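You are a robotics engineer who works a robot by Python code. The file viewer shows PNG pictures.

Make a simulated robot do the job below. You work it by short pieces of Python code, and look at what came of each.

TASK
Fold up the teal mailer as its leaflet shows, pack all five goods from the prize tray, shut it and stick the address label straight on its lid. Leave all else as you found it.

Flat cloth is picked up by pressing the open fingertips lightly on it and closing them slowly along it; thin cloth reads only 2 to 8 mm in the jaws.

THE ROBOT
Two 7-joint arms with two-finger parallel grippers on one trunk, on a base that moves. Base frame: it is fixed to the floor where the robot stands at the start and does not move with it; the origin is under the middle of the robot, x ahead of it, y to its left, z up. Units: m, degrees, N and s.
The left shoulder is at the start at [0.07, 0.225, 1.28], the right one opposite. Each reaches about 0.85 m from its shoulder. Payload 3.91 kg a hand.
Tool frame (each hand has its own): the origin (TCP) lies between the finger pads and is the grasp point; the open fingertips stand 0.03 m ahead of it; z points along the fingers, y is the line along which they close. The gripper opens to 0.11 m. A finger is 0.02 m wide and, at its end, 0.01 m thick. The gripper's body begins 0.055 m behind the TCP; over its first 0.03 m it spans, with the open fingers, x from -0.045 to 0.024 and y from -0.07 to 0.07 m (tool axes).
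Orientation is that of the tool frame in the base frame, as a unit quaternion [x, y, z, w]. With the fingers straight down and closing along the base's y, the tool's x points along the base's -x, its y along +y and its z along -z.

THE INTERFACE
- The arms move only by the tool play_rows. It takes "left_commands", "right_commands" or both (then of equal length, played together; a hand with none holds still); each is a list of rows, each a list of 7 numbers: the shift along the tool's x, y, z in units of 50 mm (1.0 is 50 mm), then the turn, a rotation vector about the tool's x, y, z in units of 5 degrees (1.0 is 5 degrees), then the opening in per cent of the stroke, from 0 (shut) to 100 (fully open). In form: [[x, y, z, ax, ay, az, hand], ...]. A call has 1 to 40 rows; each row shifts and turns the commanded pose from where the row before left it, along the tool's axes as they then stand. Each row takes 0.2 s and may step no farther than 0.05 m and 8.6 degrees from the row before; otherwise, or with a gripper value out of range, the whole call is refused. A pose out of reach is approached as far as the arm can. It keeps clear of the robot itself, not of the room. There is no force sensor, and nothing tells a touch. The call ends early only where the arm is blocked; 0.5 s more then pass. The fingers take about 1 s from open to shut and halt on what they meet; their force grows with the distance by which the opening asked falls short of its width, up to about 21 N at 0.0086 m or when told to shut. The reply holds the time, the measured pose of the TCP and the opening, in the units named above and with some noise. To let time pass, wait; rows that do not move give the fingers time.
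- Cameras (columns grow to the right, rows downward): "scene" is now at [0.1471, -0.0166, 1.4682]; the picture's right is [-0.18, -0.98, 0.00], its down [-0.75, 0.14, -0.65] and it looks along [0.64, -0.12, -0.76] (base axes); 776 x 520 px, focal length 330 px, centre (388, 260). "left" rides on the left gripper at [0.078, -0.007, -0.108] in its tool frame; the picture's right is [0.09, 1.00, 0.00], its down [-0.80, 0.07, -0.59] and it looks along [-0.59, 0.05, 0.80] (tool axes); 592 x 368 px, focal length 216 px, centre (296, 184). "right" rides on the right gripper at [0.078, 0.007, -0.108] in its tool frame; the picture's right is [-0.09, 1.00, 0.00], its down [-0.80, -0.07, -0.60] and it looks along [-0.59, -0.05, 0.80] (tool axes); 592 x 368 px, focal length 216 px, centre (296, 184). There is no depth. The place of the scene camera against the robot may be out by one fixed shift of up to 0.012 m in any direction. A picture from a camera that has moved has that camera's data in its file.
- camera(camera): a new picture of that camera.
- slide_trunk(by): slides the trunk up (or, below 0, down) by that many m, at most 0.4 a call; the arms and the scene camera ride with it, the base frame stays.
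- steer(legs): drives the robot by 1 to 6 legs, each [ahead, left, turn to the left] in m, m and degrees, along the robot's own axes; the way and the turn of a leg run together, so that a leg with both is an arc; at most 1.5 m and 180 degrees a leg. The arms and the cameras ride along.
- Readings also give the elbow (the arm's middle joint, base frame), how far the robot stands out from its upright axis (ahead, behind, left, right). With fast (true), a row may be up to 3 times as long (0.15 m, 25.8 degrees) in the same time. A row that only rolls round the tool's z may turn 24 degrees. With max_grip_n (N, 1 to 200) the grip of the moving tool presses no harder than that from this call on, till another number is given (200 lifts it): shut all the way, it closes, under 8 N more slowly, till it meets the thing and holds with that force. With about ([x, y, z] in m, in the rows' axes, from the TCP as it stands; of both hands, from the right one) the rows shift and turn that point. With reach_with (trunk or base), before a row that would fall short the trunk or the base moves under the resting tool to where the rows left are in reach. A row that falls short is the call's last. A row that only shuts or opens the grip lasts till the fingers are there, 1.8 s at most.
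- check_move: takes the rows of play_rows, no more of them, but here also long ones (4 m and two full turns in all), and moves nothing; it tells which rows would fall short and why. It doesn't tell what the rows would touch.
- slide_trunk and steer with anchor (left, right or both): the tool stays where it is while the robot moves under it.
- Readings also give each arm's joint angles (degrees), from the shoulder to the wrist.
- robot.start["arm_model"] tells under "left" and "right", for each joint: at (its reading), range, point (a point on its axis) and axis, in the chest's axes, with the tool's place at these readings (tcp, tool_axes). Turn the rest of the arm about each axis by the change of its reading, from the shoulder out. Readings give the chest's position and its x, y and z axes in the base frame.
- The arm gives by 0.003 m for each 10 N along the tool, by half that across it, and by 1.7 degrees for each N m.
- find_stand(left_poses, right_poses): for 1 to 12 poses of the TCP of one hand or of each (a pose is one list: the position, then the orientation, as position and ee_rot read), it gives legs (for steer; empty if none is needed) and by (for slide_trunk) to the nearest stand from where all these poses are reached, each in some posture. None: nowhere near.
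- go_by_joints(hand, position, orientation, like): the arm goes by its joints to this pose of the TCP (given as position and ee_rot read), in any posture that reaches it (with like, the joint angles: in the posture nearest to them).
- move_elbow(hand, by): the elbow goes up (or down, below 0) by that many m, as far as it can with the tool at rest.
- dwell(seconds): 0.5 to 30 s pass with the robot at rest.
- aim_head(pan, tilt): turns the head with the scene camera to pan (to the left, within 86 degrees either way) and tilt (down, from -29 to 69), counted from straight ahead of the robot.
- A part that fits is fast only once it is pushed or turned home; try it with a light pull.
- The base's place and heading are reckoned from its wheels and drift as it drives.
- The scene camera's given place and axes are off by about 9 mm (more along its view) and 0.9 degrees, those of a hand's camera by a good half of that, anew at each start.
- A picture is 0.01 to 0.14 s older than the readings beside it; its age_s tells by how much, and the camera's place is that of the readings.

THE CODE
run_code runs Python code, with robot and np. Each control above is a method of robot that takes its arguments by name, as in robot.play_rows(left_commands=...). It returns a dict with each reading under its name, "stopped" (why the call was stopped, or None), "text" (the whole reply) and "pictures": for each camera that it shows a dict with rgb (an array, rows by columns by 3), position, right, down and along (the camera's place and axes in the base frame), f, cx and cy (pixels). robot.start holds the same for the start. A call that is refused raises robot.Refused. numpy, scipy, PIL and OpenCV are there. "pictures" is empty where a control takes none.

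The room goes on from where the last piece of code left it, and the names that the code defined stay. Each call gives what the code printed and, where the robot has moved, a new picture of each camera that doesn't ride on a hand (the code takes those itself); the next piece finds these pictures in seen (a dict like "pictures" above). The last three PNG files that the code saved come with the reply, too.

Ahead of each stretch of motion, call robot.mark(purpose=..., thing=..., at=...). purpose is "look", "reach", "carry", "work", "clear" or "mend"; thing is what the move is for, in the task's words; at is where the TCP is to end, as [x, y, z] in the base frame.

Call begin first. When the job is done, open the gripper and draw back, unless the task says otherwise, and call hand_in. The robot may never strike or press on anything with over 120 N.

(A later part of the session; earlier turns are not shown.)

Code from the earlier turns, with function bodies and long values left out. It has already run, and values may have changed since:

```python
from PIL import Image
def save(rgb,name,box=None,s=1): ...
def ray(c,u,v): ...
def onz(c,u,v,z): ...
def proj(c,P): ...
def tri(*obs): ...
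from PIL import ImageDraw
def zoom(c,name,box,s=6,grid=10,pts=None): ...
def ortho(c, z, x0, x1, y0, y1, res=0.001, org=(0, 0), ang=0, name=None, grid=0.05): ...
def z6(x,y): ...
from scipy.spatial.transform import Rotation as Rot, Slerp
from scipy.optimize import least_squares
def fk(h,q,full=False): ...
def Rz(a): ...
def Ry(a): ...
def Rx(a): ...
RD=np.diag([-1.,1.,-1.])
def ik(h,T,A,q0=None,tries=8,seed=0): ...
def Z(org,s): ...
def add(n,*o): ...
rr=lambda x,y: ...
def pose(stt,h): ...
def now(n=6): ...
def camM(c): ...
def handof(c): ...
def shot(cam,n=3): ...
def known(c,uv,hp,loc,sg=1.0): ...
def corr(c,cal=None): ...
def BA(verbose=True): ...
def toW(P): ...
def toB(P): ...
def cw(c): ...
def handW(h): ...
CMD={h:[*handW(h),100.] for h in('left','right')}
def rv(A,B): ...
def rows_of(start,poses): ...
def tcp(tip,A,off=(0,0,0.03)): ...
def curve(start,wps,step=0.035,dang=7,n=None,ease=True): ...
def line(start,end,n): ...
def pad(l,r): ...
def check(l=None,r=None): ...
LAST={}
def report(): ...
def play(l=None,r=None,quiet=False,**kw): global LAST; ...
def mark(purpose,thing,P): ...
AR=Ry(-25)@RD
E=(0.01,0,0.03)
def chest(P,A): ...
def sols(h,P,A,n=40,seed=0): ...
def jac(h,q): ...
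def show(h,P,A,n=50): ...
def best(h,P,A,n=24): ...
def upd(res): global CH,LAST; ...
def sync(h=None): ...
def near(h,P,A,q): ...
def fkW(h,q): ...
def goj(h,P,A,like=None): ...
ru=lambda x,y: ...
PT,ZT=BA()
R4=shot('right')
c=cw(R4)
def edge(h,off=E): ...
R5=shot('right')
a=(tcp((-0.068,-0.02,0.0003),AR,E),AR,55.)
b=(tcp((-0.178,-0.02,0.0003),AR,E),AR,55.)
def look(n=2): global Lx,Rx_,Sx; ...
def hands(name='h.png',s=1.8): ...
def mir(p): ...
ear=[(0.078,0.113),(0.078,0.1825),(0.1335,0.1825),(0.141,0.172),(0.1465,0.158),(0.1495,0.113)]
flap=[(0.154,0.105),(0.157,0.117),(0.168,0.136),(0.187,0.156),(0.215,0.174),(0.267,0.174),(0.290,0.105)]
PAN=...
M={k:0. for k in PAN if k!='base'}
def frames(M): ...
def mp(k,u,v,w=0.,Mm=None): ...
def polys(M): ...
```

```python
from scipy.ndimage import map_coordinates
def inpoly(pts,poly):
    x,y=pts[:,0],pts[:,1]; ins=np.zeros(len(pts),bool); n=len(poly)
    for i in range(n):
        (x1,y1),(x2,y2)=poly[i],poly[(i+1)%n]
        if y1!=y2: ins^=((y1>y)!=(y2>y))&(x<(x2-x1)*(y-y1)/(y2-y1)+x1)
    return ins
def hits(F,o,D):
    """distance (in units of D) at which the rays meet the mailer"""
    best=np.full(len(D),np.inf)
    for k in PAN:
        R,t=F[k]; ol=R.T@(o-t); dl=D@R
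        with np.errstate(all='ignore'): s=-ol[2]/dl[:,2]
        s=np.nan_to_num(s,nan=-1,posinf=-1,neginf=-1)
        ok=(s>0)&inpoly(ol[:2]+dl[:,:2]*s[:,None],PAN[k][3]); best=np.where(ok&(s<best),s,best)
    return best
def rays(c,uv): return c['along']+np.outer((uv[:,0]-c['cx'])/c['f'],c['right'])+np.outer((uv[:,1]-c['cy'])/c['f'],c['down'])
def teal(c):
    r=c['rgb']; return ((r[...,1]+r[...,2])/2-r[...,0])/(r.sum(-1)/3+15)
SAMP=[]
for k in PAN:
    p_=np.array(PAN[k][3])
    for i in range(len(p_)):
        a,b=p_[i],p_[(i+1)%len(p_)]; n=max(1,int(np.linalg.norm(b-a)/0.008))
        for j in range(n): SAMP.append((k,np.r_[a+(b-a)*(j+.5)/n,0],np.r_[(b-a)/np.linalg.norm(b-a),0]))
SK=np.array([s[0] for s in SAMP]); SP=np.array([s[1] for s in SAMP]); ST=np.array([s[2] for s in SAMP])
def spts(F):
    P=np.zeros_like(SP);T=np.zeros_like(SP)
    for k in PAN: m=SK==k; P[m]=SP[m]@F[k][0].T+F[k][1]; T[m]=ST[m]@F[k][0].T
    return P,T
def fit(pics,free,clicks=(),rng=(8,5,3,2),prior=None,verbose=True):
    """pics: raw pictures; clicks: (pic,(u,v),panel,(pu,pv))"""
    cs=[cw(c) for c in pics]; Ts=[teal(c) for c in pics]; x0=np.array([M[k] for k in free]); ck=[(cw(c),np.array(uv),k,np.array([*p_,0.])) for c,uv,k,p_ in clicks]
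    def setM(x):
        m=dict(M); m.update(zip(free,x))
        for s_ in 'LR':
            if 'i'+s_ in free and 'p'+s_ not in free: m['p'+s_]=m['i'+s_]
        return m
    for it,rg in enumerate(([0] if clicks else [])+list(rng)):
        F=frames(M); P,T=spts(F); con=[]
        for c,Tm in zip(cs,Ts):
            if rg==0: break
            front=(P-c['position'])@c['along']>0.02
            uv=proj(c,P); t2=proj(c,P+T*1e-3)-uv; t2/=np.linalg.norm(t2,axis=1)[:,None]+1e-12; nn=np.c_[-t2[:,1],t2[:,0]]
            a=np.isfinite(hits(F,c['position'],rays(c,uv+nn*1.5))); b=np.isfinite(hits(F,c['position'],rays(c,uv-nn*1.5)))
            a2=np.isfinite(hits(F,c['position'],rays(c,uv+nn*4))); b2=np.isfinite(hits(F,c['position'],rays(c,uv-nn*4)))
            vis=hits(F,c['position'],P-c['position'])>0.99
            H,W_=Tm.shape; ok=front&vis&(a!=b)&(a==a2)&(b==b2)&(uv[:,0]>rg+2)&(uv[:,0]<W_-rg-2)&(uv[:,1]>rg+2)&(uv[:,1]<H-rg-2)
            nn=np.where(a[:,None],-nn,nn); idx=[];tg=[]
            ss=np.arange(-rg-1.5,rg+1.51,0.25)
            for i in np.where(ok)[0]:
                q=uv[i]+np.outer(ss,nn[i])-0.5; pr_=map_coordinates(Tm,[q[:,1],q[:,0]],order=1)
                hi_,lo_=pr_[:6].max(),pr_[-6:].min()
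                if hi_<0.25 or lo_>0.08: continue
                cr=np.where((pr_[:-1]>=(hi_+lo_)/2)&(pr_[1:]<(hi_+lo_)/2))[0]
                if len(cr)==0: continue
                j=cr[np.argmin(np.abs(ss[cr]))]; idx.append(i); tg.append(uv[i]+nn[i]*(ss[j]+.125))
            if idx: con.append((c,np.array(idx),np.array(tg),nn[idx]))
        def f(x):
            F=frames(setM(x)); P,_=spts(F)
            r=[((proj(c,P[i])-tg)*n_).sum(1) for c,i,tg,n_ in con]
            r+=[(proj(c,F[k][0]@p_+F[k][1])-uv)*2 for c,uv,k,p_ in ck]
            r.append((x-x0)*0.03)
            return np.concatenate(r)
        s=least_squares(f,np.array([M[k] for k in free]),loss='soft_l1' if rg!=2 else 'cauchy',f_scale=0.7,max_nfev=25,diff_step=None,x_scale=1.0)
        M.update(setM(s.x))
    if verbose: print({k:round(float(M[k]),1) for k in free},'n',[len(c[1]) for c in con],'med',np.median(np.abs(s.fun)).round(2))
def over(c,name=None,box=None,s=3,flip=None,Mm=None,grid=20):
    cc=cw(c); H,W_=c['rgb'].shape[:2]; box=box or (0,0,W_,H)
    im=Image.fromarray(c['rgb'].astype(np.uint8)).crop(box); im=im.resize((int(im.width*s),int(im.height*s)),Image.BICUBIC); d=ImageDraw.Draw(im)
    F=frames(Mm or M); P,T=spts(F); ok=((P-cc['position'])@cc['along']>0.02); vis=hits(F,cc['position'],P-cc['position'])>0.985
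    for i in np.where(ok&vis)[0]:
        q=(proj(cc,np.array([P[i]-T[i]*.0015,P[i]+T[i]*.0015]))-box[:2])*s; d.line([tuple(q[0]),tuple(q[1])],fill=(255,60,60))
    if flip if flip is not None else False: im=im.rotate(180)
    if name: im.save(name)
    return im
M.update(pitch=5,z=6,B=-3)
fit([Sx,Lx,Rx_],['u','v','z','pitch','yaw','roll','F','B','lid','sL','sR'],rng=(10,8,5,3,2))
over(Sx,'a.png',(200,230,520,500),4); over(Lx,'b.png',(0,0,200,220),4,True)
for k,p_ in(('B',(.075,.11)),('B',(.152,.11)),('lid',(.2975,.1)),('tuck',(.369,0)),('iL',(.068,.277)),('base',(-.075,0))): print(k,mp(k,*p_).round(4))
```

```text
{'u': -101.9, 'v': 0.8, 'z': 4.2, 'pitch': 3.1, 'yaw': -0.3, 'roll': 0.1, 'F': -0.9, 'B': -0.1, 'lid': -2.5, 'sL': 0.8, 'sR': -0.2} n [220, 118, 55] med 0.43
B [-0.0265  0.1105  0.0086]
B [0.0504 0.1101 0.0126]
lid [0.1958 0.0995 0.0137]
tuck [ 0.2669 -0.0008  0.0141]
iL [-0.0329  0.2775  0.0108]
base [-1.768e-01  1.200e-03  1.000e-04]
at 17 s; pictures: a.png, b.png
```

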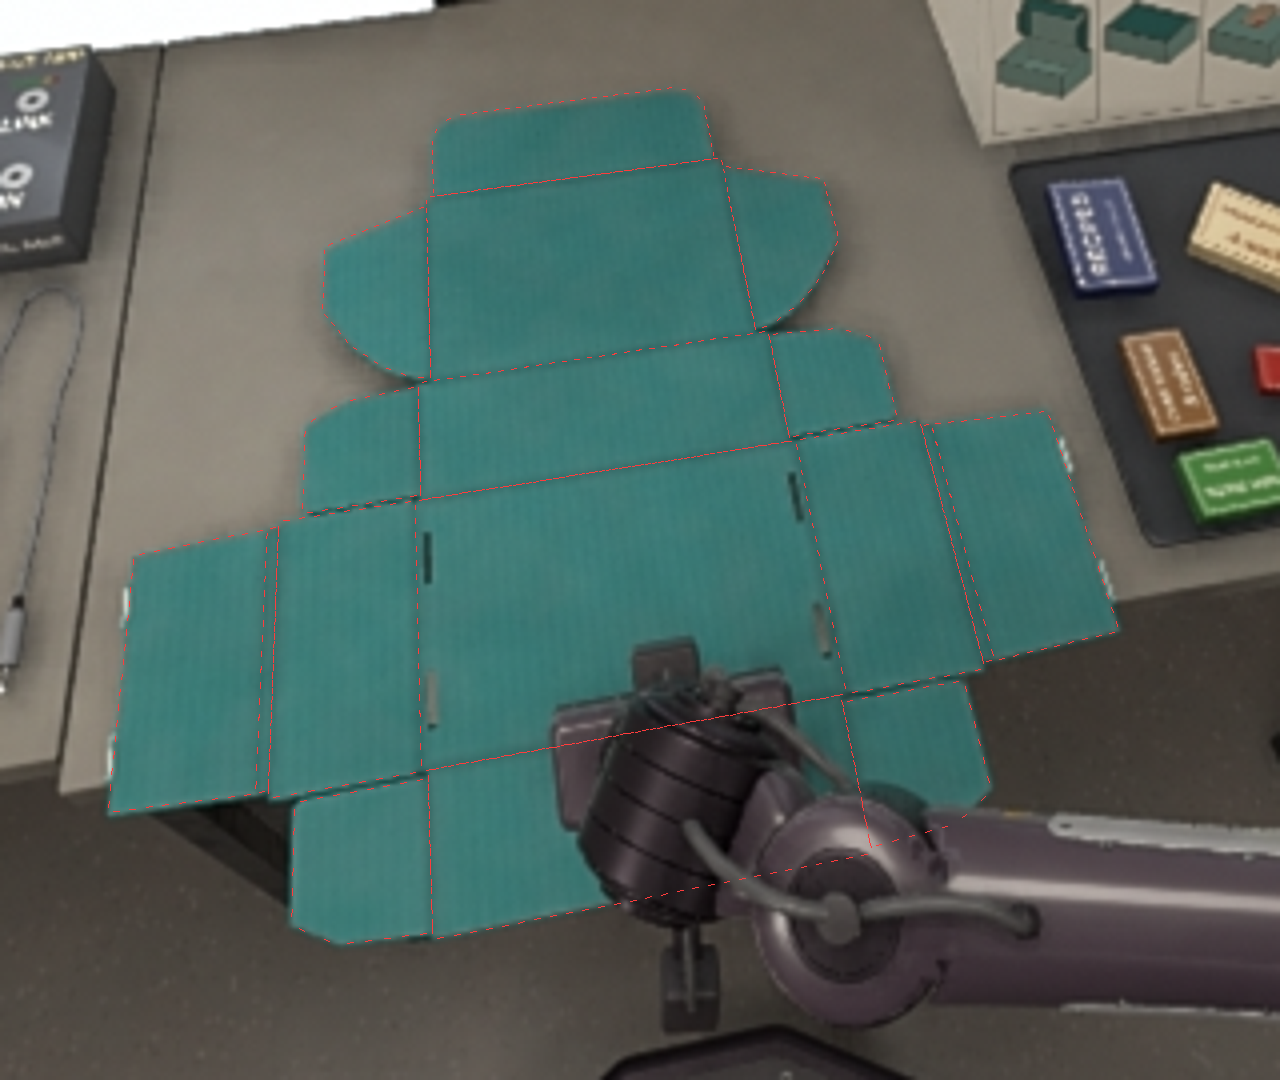

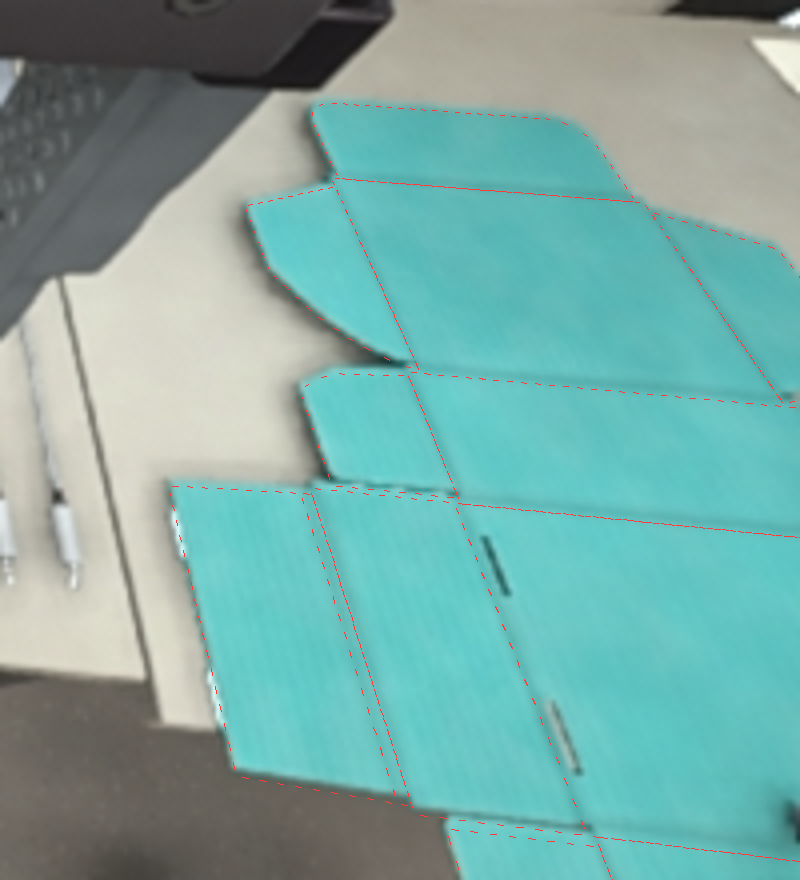

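```python
def hboxes(g):
    h=g/100*0.11/2
    b={'tip+':([-.01,h,.008],[.01,h+.01,.03]),'tip-':([-.01,-h-.01,.008],[.01,-h,.03]),
       'fin+':([-.01,h,-.055],[.01,h+.015,.008]),'fin-':([-.01,-h-.015,-.055],[.01,-h,.008]),
       'body':([-.024,-.07,-.12],[.024,.07,-.055]),'motor':([-.046,-.017,-.125],[-.024,.017,-.058]),
       'wrist':([-.042,-.042,-.24],[.042,.042,-.12]),'cam':([.062,-.022,-.142],[.105,.022,-.095]),'camarm':([.04,-.012,-.15],[.08,.012,-.125])}
    return {k:(np.array(a),np.array(c)) for k,(a,c) in b.items()}
GRID={}
for k in PAN:
    p_=np.array(PAN[k][3]); lo,hi_=p_.min(0),p_.max(0)
    G=np.stack(np.meshgrid(np.arange(lo[0]+.002,hi_[0],.005),np.arange(lo[1]+.002,hi_[1],.005)),-1).reshape(-1,2); G=G[inpoly(G,PAN[k][3])]
    ed=np.vstack([np.linspace(p_[i],p_[(i+1)%len(p_)],max(2,int(np.linalg.norm(p_[i]-p_[(i+1)%len(p_)])/.002))) for i in range(len(p_))])
    G=np.vstack([G,ed]); GRID[k]=np.c_[G,np.zeros(len(G))]
def sdbox(Q,lo,hi):
    d=np.maximum(lo-Q,Q-hi); return np.linalg.norm(np.maximum(d,0),axis=1)+np.minimum(d.max(1),0)
def corners(lo,hi): return np.array([[a,b,c] for a in(lo[0],hi[0]) for b in(lo[1],hi[1]) for c in(lo[2],hi[2])])
def bsurf(lo,hi,n=6):
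    return np.stack(np.meshgrid(*[np.linspace(lo[i],hi[i],n) for i in range(3)]),-1).reshape(-1,3)
TE=-0.1545
def clear(ps,Mm=None,other=None,lim=0.008,skip=()):
    P,A,g=ps; F=frames(Mm or M); out=[]; hb=hboxes(g)
    for k in PAN:
        if k in skip: continue
        Q=(GRID[k]@F[k][0].T+F[k][1]-P)@A
        for n,(lo,hi) in hb.items():
            d=sdbox(Q,lo,hi).min()
            if d<lim: out.append((n,k,round(d*1000)))
    for n,(lo,hi) in hb.items():
        Q=bsurf(lo,hi)@A.T+P; d=sdbox(Q,np.array([TE,-.74,-.03]),np.array([.39,1.2,0.001])).min()
        if d<lim: out.append((n,'table',round(d*1000)))
        if other is not None:
            Q2=(Q-other[0])@other[1]
            d,n2=min((sdbox(Q2,*b).min(),n2) for n2,b in hboxes(other[2]).items())
            if d<0.025: out.append((n,'other '+n2,round(d*1000)))
    return out
def ori(z,x):
    z=np.array(z,float); z/=np.linalg.norm(z); x=np.array(x,float); x=x-z*(x@z); x/=np.linalg.norm(x); return np.c_[x,np.cross(z,x),z]
def lever(M,ang):
    m=dict(M); d=TE-M['u']/1000; m['pitch']=ang; m['u']=(TE-d*np.cos(np.radians(ang)))*1000; m['z']=2-d*1000*np.sin(np.radians(ang)); return m
def sd(a): return np.sin(np.radians(a))
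def cd(a): return np.cos(np.radians(a))
def Lpose(m,psi,tau,g,vt=0.092,ub=0.168,w=-0.003):
    """left hand, lower (-y) finger's pad behind the lid corner; given in the back wall's frame"""
    R,t=frames(m)['B']; d=np.array([sd(psi)*cd(tau),-cd(psi)*cd(tau),-sd(tau)])
    A=ori(d,(1,0,0)); tip=np.array([ub+(0.16-vt)*np.tan(np.radians(psi)),vt,w])
    return (tcp(R@tip+t,R@A,(0,-g/100*.055,.03)),R@A,g)
m15=lever(M,15); print([mp('B',.168,.1,0,m15).round(3)])
Rhold=(tcp((M['u']/1000+0.01,-0.02,0.0),Ry(-38)@RD,E),Ry(-38)@RD,55.)
plan=[]
for nm,m,a in [('pre',m15,(12,18,100,0.19,0.168,-0.04)),('in',m15,(12,18,100,0.092,0.168,-0.04))]+[(th,{**lever(M,0),'B':th},a) for th,a in [(12,(12,16,100)),(30,(8,14,70)),(50,(2,12,40)),(70,(-5,12,22)),(90,(-10,12,18)),(110,(-12,12,18)),(125,(-14,12,18))]]:
    ps=Lpose(m,*a); plan.append(ps)
    print(nm,ps[0].round(3),ps[1][:,2].round(2),clear(ps,m,Rhold),'|',clear(Rhold,m) if nm in(110,125) else '',best('left',*ps[:2],n=12))
```

```text
[array([0.059, 0.1  , 0.059])]
pre [0.042 0.201 0.077] [ 0.27 -0.93 -0.25] [('tip-', 'table', 6), ('fin-', 'table', 7)] |  (25, np.float64(0.032), [45.0, 29.0, -85.0, 27.0, -13.0, 70.0, -73.0], [0.26, 0.35, -0.19])
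in [0.062 0.103 0.082] [ 0.27 -0.93 -0.25] [('body', 'eBL', -2)] |  (31, np.float64(0.042), [46.0, 23.0, -86.0, 33.0, -8.0, 59.0, -67.0], [0.27, 0.33, -0.19])
12 [0.061 0.105 0.08 ] [ 0.25 -0.94 -0.23] [('body', 'eBL', 5), ('tip-', 'lid', -2), ('fin-', 'lid', 6), ('tip-', 'fL', -3), ('fin-', 'fL', -7)] |  (26, np.float64(0.034), [46.0, 21.0, -86.0, 28.0, -10.0, 63.0, -66.0], [0.28, 0.31, -0.2])
30 [0.038 0.111 0.088] [ 0.23 -0.96 -0.14] [('body', 'eBL', 3), ('tip-', 'lid', -2), ('fin-', 'lid', 7), ('tip-', 'fL', -3), ('fin-', 'fL', -7)] |  (31, np.float64(0.041), [44.0, 25.0, -92.0, 33.0, 12.0, 66.0, -66.0], [0.26, 0.33, -0.2])
50 [0.015 0.117 0.09 ] [ 0.18 -0.98 -0.11] [('tip-', 'B', 8), ('fin-', 'B', 8), ('body', 'eBL', 5), ('tip-', 'lid', -1), ('tip-', 'fL', -2), ('fin-', 'fL', -7)] |  (36, np.float64(0.048), [43.0, 28.0, -87.0, 38.0, -0.0, 69.0, -97.0], [0.25, 0.35, -0.2])
70 [-0.01   0.119  0.092] [ 0.16 -0.97 -0.15] [('tip-', 'B', 1), ('fin-', 'B', 3), ('tip-', 'eBL', 4), ('fin-', 'eBL', 5), ('tip-', 'lid', -1), ('fin-', 'lid', 8), ('tip-', 'fL', -2), ('fin-', 'fL', -7)] |  (42, np.float64(0.059), [41.0, 34.0, -81.0, 49.0, -17.0, 62.0, -130.0], [0.24, 0.38, -0.19])
90 [-0.039  0.119  0.088] [ 0.2  -0.96 -0.17] [('tip-', 'B', -1), ('fin-', 'B', 2), ('tip-', 'eBL', 0), ('fin-', 'eBL', 1), ('tip-', 'lid', 0), ('fin-', 'lid', 7), ('tip-', 'fL', -1), ('fin-', 'fL', -6)] |  (26, np.float64(0.073), [36.0, 41.0, -80.0, 60.0, -10.0, 55.0, -146.0], [0.21, 0.41, -0.19])
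110 [-0.067  0.119  0.077] [ 0.26 -0.96 -0.12] [('tip-', 'B', -2), ('fin-', 'B', 2), ('tip-', 'eBL', -2), ('fin-', 'eBL', -1), ('tip-', 'lid', 0), ('fin-', 'lid', 6), ('tip-', 'fL', -2), ('fin-', 'fL', -6)] | [('tip+', 'base', 0), ('tip-', 'base', 0), ('tip+', 'table', -1), ('tip-', 'table', -1)] (10, np.float64(0.078), [30.0, 42.0, -81.0, 63.0, 1.0, 55.0, -162.0], [0.19, 0.41, -0.2])
125 [-0.085  0.119  0.063] [ 0.3  -0.95 -0.08] [('tip-', 'B', -2), ('fin-', 'B', 1), ('tip-', 'eBL', -2), ('fin-', 'eBL', -2), ('tip-', 'lid', 0), ('fin-', 'lid', 6), ('tip-', 'fL', -1), ('fin-', 'fL', -6), ('body', 'sL', 5), ('body', 'pL', 7), ('body', 'iL', 8), ('body', 'table', 7)] | [('tip+', 'base', 0), ('tip-', 'base', 0), ('motor', 'lid', 5), ('tip+', 'table', -1), ('tip-', 'table', -1)] (1, np.float64(0.086), [43.0, -22.0, 117.0, 58.0, -31.0, -114.0, 23.0], [0.25, 0.13, -0.21])
at 17 s; pictures: none, as the robot has not moved
```

```python
mark('work','teal mailer',tcp((-0.177,-0.02,-0.0045),AR,E))
play(r=line(CMD['right'],(tcp((-0.177,-0.02,-0.0042),AR,E),AR,55.),4)); print(edge('right')); upd(LAST)
look(); M.update(lever(M,13))
fit([Sx,Lx,Rx_],['u','v','z','pitch','yaw','roll','F','B','lid','sL','sR'],rng=(12,8,5,3,2))
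over(Sx,'a.png',(200,200,520,500),4); over(Lx,'b.png',(0,0,200,260),4,True)
for k,p_ in(('B',(.075,.11)),('B',(.168,.11)),('lid',(.2975,.1)),('tuck',(.369,0)),('iL',(.068,.277)),('base',(-.075,0))): print(k,mp(k,*p_).round(4))
```

```text
left TCP [-0.1261  0.5887  0.425 ] err mm [0.6 2.  0.1] deg [-0.1  0.   0.1] open 0.1102 q [-13.8, 133.9, -18.0, 84.6, -57.5, 45.4, 96.7]
right TCP [-0.1811 -0.0205  0.0289] err mm [-0.4 -0.5  1.7] deg [-0.  -0.1 -0.1] open 0.06 q [12.4, 25.1, -78.0, 97.5, 21.5, -69.3, 59.5]
[-0.1774 -0.0205 -0.0025]
{'u': -103.8, 'v': 1.2, 'z': 13.2, 'pitch': 14.3, 'yaw': -0.4, 'roll': 0.3, 'F': 9.7, 'B': -1.3, 'lid': -1.8, 'sL': 0.3, 'sR': 1.2} n [221, 113, 43] med 0.38
B [-0.0306  0.1107  0.0323]
B [0.06   0.1102 0.0531]
lid [0.1872 0.0994 0.0776]
tuck [ 0.2568 -0.001   0.0908]
iL [-0.0368  0.2778  0.0324]
base [-0.1765  0.0016 -0.0054]
at 18 s; pictures: scene, a.png, b.png
```

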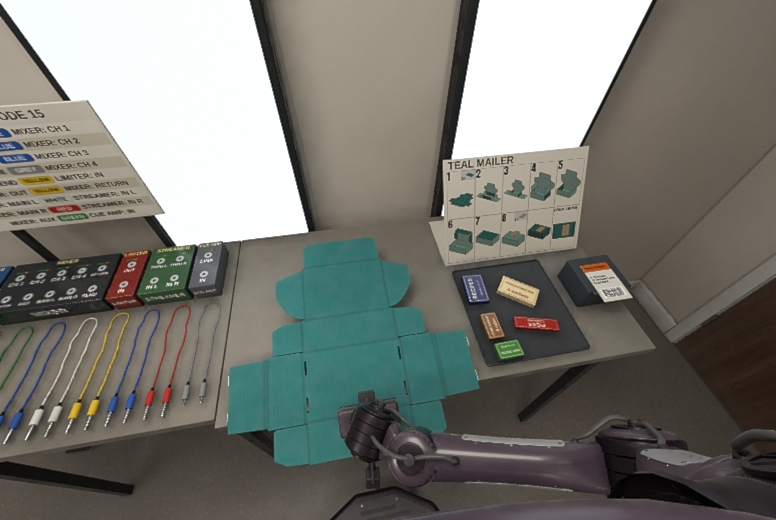

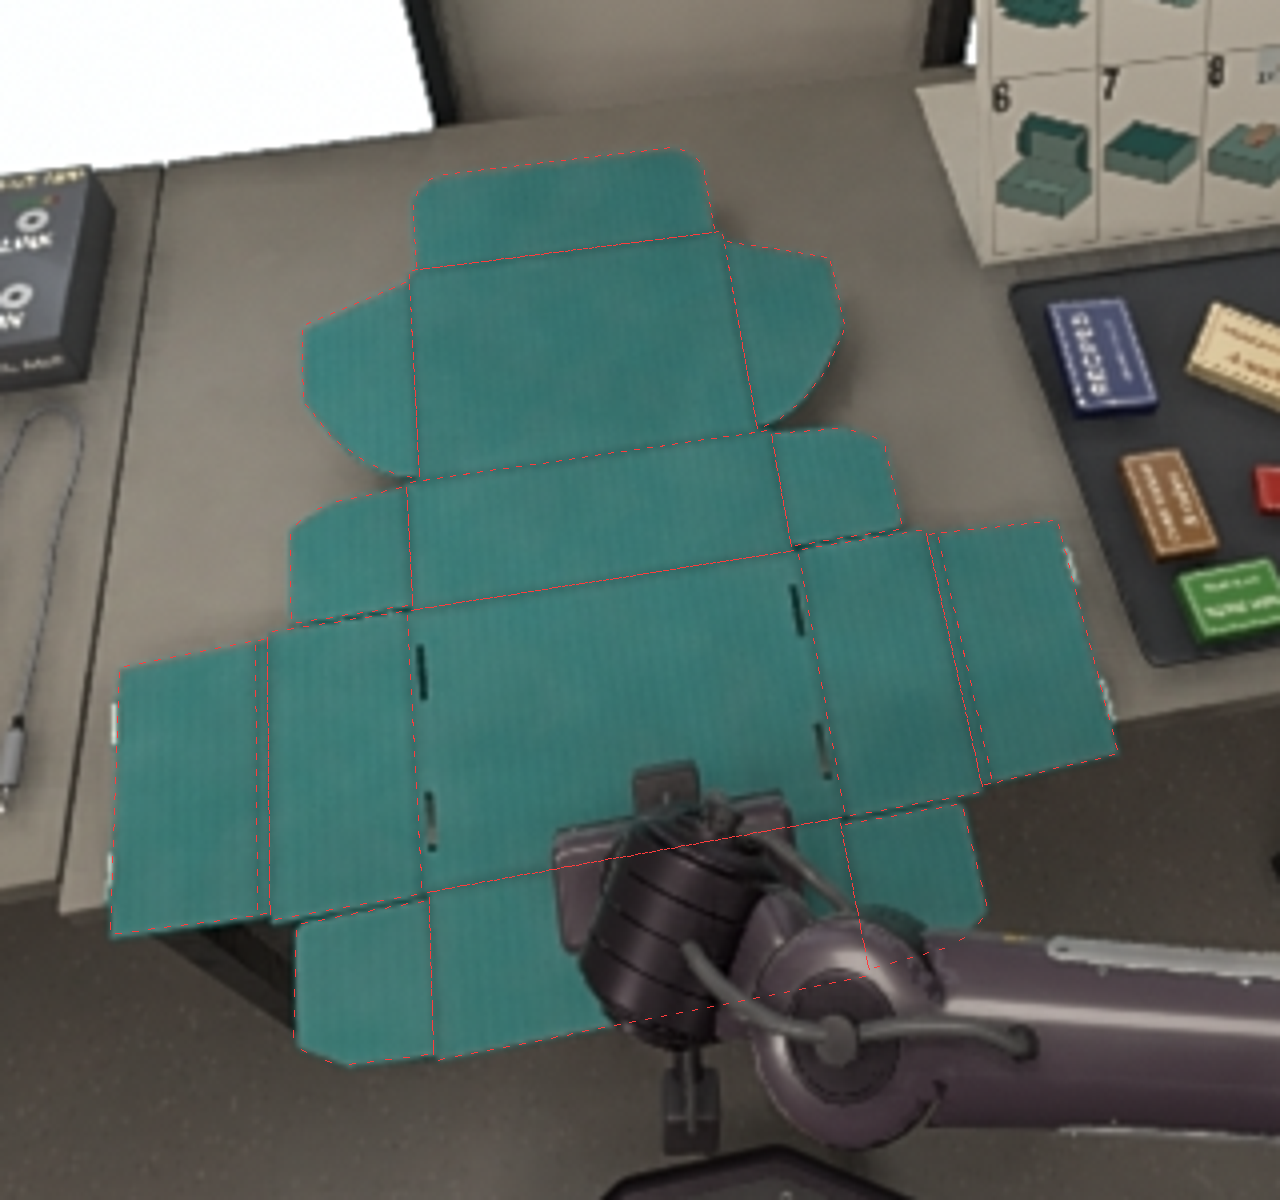

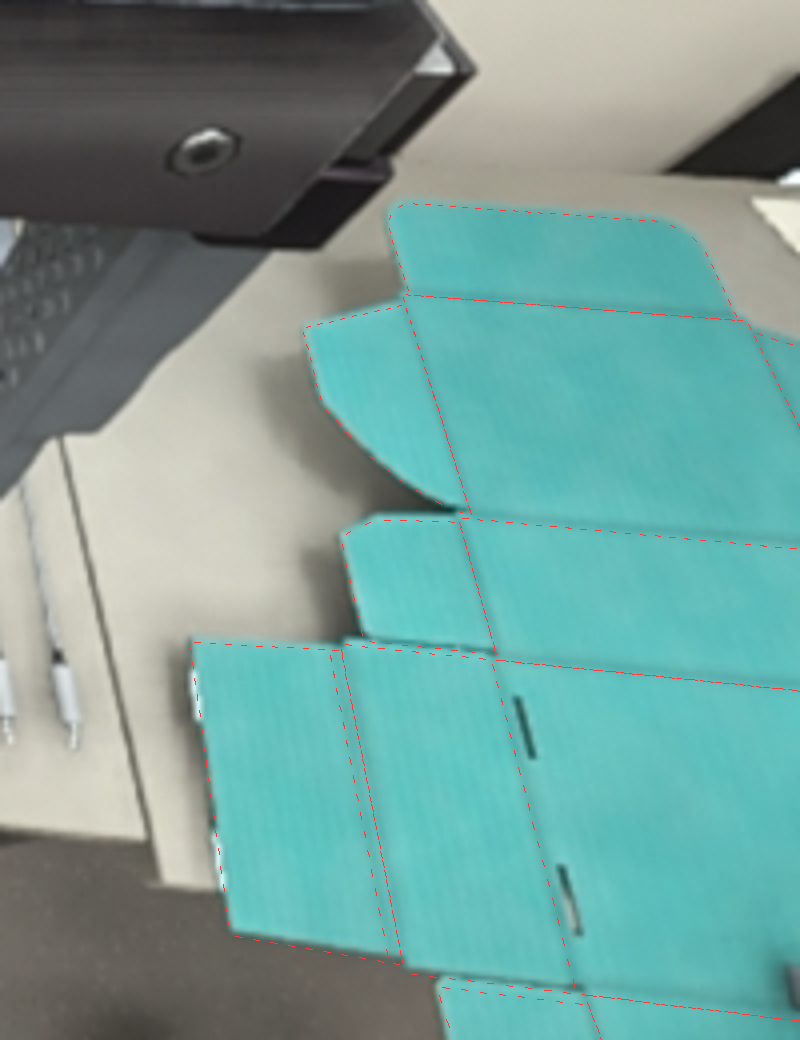

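```python
Lpre=Lpose(M,12,18,100,0.19,0.173,-0.028); Lin=Lpose(M,12,18,100,0.094,0.173,-0.028)
print(Lpre[0],clear(Lpre),Lin[0],clear(Lin))
Lhi=(np.array([0.0,0.29,0.22]),Lpre[1],100.)
q0=np.array(LAST['left_joint angles'])
show('left',*Lhi[:2],n=30)
for like in([40,45,-85,60,-15,60,-65],):
    q1,e=near('left',*Lhi[:2],like); print(q1.round(0),e)
    for t in np.linspace(0,1,7):
        P,A,pts=fkW('left',q0+(q1-q0)*t); print(P.round(3),A[:,2].round(2),pts[3].round(2))
over(Rx_,'a.png',None,2,True)
```

```text
[0.04585262 0.20062107 0.0846349 ] [] [0.06526683 0.10450012 0.08866386] [('body', 'eBL', 4), ('fin-', 'fL', 7)]
[  35.   46.  -29.   48.  -84.   40. -115.] [ 0.21  0.43 -0.16] 0
[  37.   52.  -42.   55.  -71.   50. -105.] [ 0.2   0.45 -0.15] 13
[ 40.  58. -56.  63. -52.  57. -90.] [ 0.19  0.47 -0.12] 32
[ 44.  61. -67.  67. -38.  60. -80.] [ 0.18  0.48 -0.11] 46
[ 52.  64. -84.  70. -16.  63. -64.] [ 0.18  0.49 -0.09] 52
[ 59.  65. -98.  71.  -0.  63. -52.] [ 0.19  0.49 -0.08] 49
[  75.   51. -145.   57.   67.   52.   -2.] [ 0.25  0.45 -0.07] 2
[  74.   56. -135.   63.   52.   58.  -14.] [ 0.23  0.47 -0.06] 12
[ 51.  64. -82.  70. -19.  63. -66.] 4.051063223948334e-06
[-0.132  0.588  0.426] [ 0. -0. -1.] [-0.39  0.44  0.76]
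[-0.153  0.606  0.382] [ 0.16 -0.2  -0.97] [-0.43  0.48  0.72]
[-0.153  0.594  0.325] [ 0.29 -0.39 -0.87] [-0.45  0.5   0.66]
[-0.131  0.55   0.27 ] [ 0.39 -0.56 -0.73] [-0.46  0.52  0.6 ]
[-0.091  0.48   0.229] [ 0.41 -0.71 -0.56] [-0.43  0.52  0.55]
[-0.043  0.39   0.212] [ 0.37 -0.84 -0.4 ] [-0.39  0.5   0.5 ]
[0.   0.29 0.22] [ 0.26 -0.93 -0.26] [-0.34  0.48  0.48]
at 18 s; pictures: a.png
```

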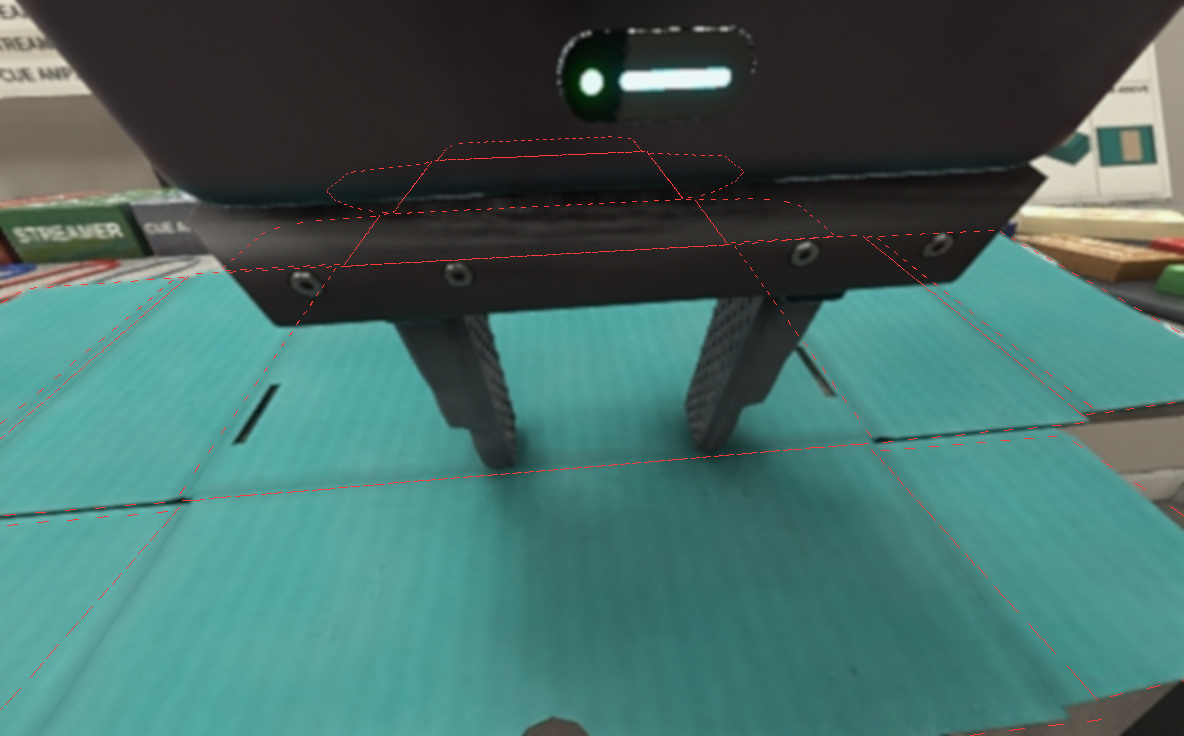

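```python
M['F']=0.
mark('reach','teal mailer back wall',Lin[0])
goj('left',*Lhi[:2],like=[48,62,-76,68,-26,62,-72])
def Lfold(m0,th):
    T=[12,30,50,70,90,110,130]
    psi=np.interp(th,T,[12,8,2,-5,-11,-16,-20]); tau=np.interp(th,T,[16,13,11,10,10,10,10]); g=np.interp(th,T,[100,75,45,32,30,30,30]); lag=np.interp(th,T,[0,0,2,8,16,26,38])
    ub=np.interp(th,T,[.173,.172,.172,.173,.175,.177,.179])
    m={**m0,'B':th}; R,t=frames(m)['B']; d=np.array([sd(psi)*cd(tau),-cd(psi)*cd(tau),-sd(tau)])
    A=ori(d,(1,0,0))@Rz(-lag); tip=np.array([ub+(0.16-0.094)*np.tan(np.radians(psi)),0.094,-0.003-0.01*sd(lag)])
    return (tcp(R@tip+t,R@A,(0,-g/100*.055,.03)),R@A,float(g)),m
m0={**lever(M,0),'lid':0,'F':0,'u':-103.0}
for th in(16,30,50,70,90,110,125):
    ps,m=Lfold(m0,th); print(th,ps[0].round(3),ps[1][:,2].round(2),ps[1][:,0].round(2),clear(ps,m,Rhold,lim=0.005))
pl=curve(CMD['left'],[(Lpre[0]+[-0.005,0.025,0.02],Lpre[1],100.),Lpre,Lin])
print(len(pl),[c for p_ in pl for c in clear(p_,M,CMD['right'])])
print(check(l=pl+[Lfold(m0,th)[0] for th in range(16,126,6)]))
look(); save(Lx['rgb'],'a.png',s=2)
```

```text
None 22.2 [-0.915, 0.025]
left TCP [1.000e-04 2.889e-01 2.197e-01] err mm [ 0.1 -1.1 -0.3] deg [-0.1 -0.  -0.2] open 0.1102 q [47.7, 64.1, -75.7, 70.1, -25.8, 61.7, -70.8]
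right TCP [-0.1821 -0.021   0.0284] err mm [-1.4 -1.   1.2] deg [ 0.   0.1 -0. ] open 0.06 q [12.4, 25.1, -78.0, 97.8, 21.5, -69.6, 59.4]
16 [0.059 0.108 0.084] [ 0.25 -0.95 -0.21] [0.93 0.17 0.32] [('tip-', 'lid', 0), ('tip-', 'fL', -2), ('fin-', 'fL', -7)]
30 [0.039 0.113 0.092] [ 0.22 -0.97 -0.13] [0.84 0.12 0.52] [('tip-', 'lid', 0), ('tip-', 'fL', -1), ('fin-', 'fL', -7)]
50 [0.016 0.119 0.096] [ 0.16 -0.98 -0.1 ] [0.66 0.03 0.75] [('tip-', 'lid', 1), ('tip-', 'fL', 0), ('fin-', 'fL', -6)]
70 [-0.011  0.12   0.1  ] [ 0.13 -0.98 -0.15] [ 0.48 -0.07  0.87] [('tip-', 'lid', 1), ('tip-', 'fL', 0), ('fin-', 'fL', -4)]
90 [-0.042  0.12   0.1  ] [ 0.17 -0.97 -0.19] [ 0.3  -0.14  0.94] [('tip-', 'B', 3), ('tip-', 'lid', 1), ('tip-', 'fL', 0), ('fin-', 'fL', -2)]
110 [-0.072  0.118  0.091] [ 0.25 -0.95 -0.2 ] [ 0.15 -0.17  0.97] [('tip-', 'B', 1), ('fin-', 'B', 5), ('tip-', 'eBL', 4), ('tip-', 'lid', 1), ('tip-', 'fL', 0), ('fin-', 'fL', -1), ('body', 'fL', 2)]
125 [-0.092  0.117  0.079] [ 0.32 -0.93 -0.17] [ 0.06 -0.16  0.99] [('tip-', 'B', 0), ('fin-', 'B', 4), ('tip-', 'eBL', 3), ('fin-', 'eBL', 4), ('tip-', 'lid', 1), ('tip-', 'fL', 0), ('fin-', 'fL', -1), ('body', 'fL', -1)]
10 [('body', 'eBL', 8), ('body', 'eBL', 4), ('fin-', 'fL', 7)]
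every row is in reach
at 22 s; pictures: scene, a.png
```

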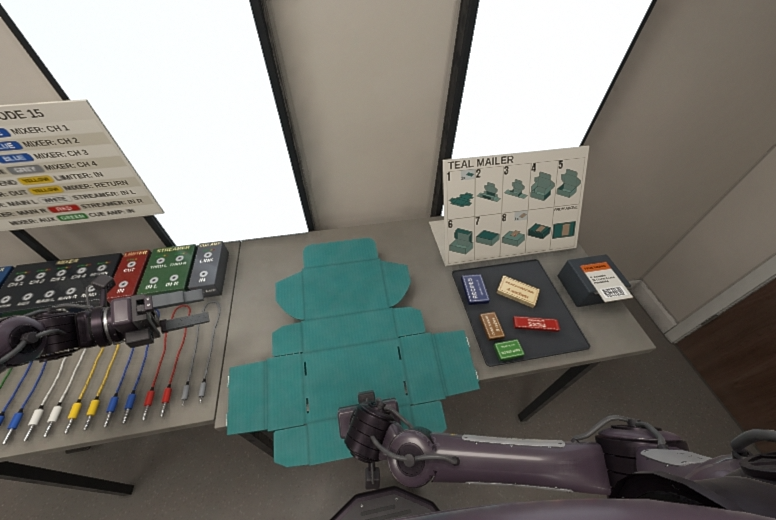

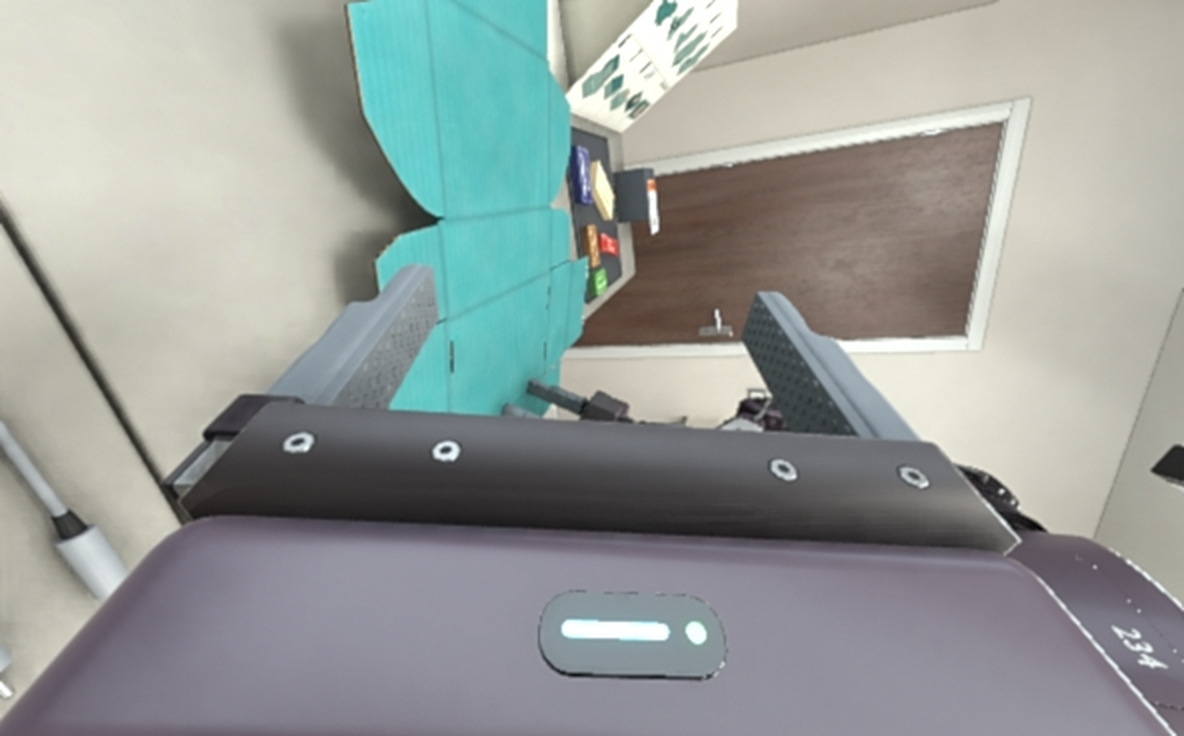

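```python
fit([Sx,Lx],['u','v','z','pitch','yaw','roll','B','lid'],rng=(5,3,2))
Lpre=Lpose(M,12,18,100,0.19,0.174,-0.026); Lin=Lpose(M,12,18,100,0.095,0.174,-0.026)
pl=curve(CMD['left'],[(Lpre[0]+[-0.005,0.025,0.02],Lpre[1],100.),Lpre,Lin],step=0.03)
print([c for p_ in pl for c in clear(p_,M,CMD['right'])])
play(l=pl)
look(); over(Lx,'a.png',None,2); over(Sx,'b.png',(160,200,520,500),3)
```

```text
{'u': -106.1, 'v': 0.3, 'z': 13.9, 'pitch': 14.1, 'yaw': -0.2, 'roll': 0.7, 'B': -1.6, 'lid': -2.4} n [221, 106] med 0.32
[('body', 'eBL', 5), ('fin-', 'fL', 5)]
left TCP [0.0631 0.1041 0.0887] err mm [-0.3 -0.9 -2.3] deg [-0.2  0.2 -0.3] open 0.1102 q [46.8, 26.2, -82.1, 37.8, -16.8, 56.0, -71.4]
right TCP [-0.182  -0.021   0.0284] err mm [-1.4 -1.   1.2] deg [0.  0.1 0. ] open 0.06 q [12.5, 25.0, -78.3, 97.7, 21.6, -69.7, 59.4]
at 25 s; pictures: scene, a.png, b.png
```

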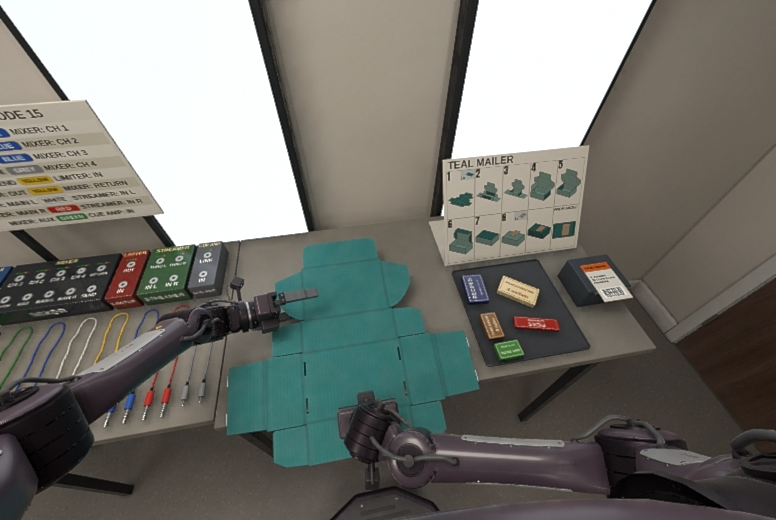

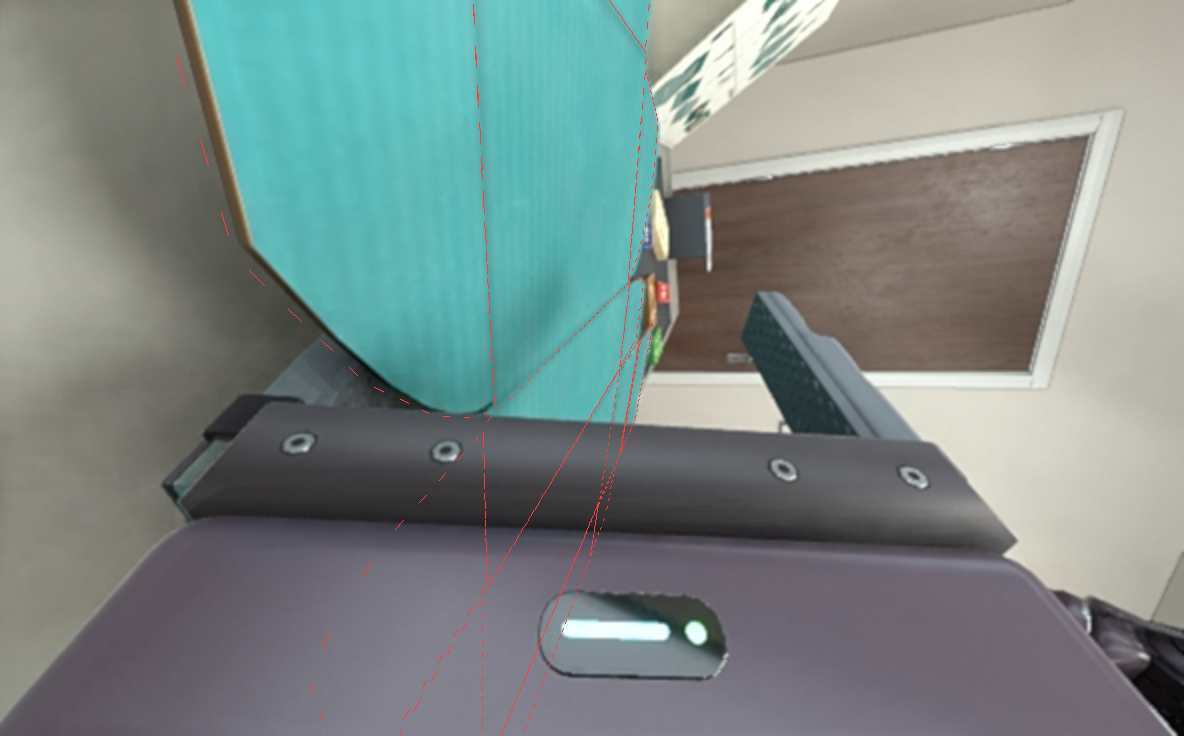

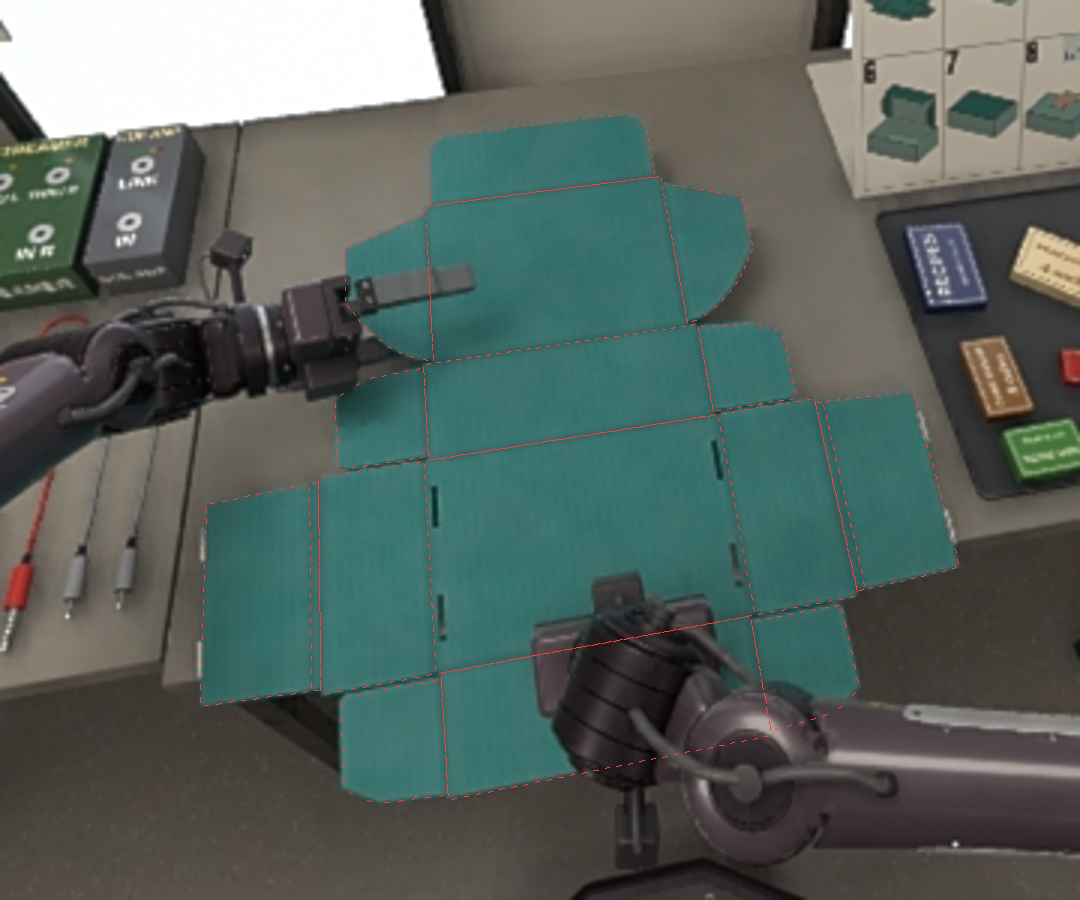

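```python
AH=Ry(-38)@RD
ub=-0.105
Rhold=(tcp((ub+0.012,-0.02,0.0005),AH,E),AH,55.)
pr=curve(CMD['right'],[(tcp((-0.172,-0.02,0.010),AR,E),AR,55.),(tcp((-0.125,-0.02,0.026),Ry(-34)@RD,E),Ry(-34)@RD,55.),(tcp((ub+0.012,-0.02,0.022),AH,E),AH,55.),Rhold],step=0.016)
print(len(pr),check(r=pr))
mark('work','teal mailer floor panel',Rhold[0])
play(r=pr); print(edge('right'))
look(); M.update(u=-105,z=2,pitch=0,roll=0,B=22,lid=-2)
fit([Sx,Lx],['u','v','yaw','B','lid','fL'],rng=(10,8,5,3,2))
over(Lx,'a.png',None,2); over(Sx,'b.png',(160,180,520,500),3)
```

```text
9 every row is in reach
left TCP [0.0628 0.1042 0.0875] err mm [-0.6 -0.7 -3.5] deg [-0.3  0.2 -0.2] open 0.1102 q [46.6, 25.7, -82.2, 36.8, -16.6, 56.5, -71.4]
right TCP [-0.1015 -0.0211  0.0365] err mm [ 2.1 -1.1  6.2] deg [ 0.1 -0.4 -0.2] open 0.06 q [24.0, 22.9, -87.7, 88.7, 30.6, -62.3, 60.9]
[-0.0907 -0.0211  0.0068]
{'u': -103.4, 'v': 1.5, 'yaw': -0.6, 'B': 19.2, 'lid': -2.6, 'fL': 19.0} n [215, 67] med 0.33
at 27 s; pictures: scene, a.png, b.png
```

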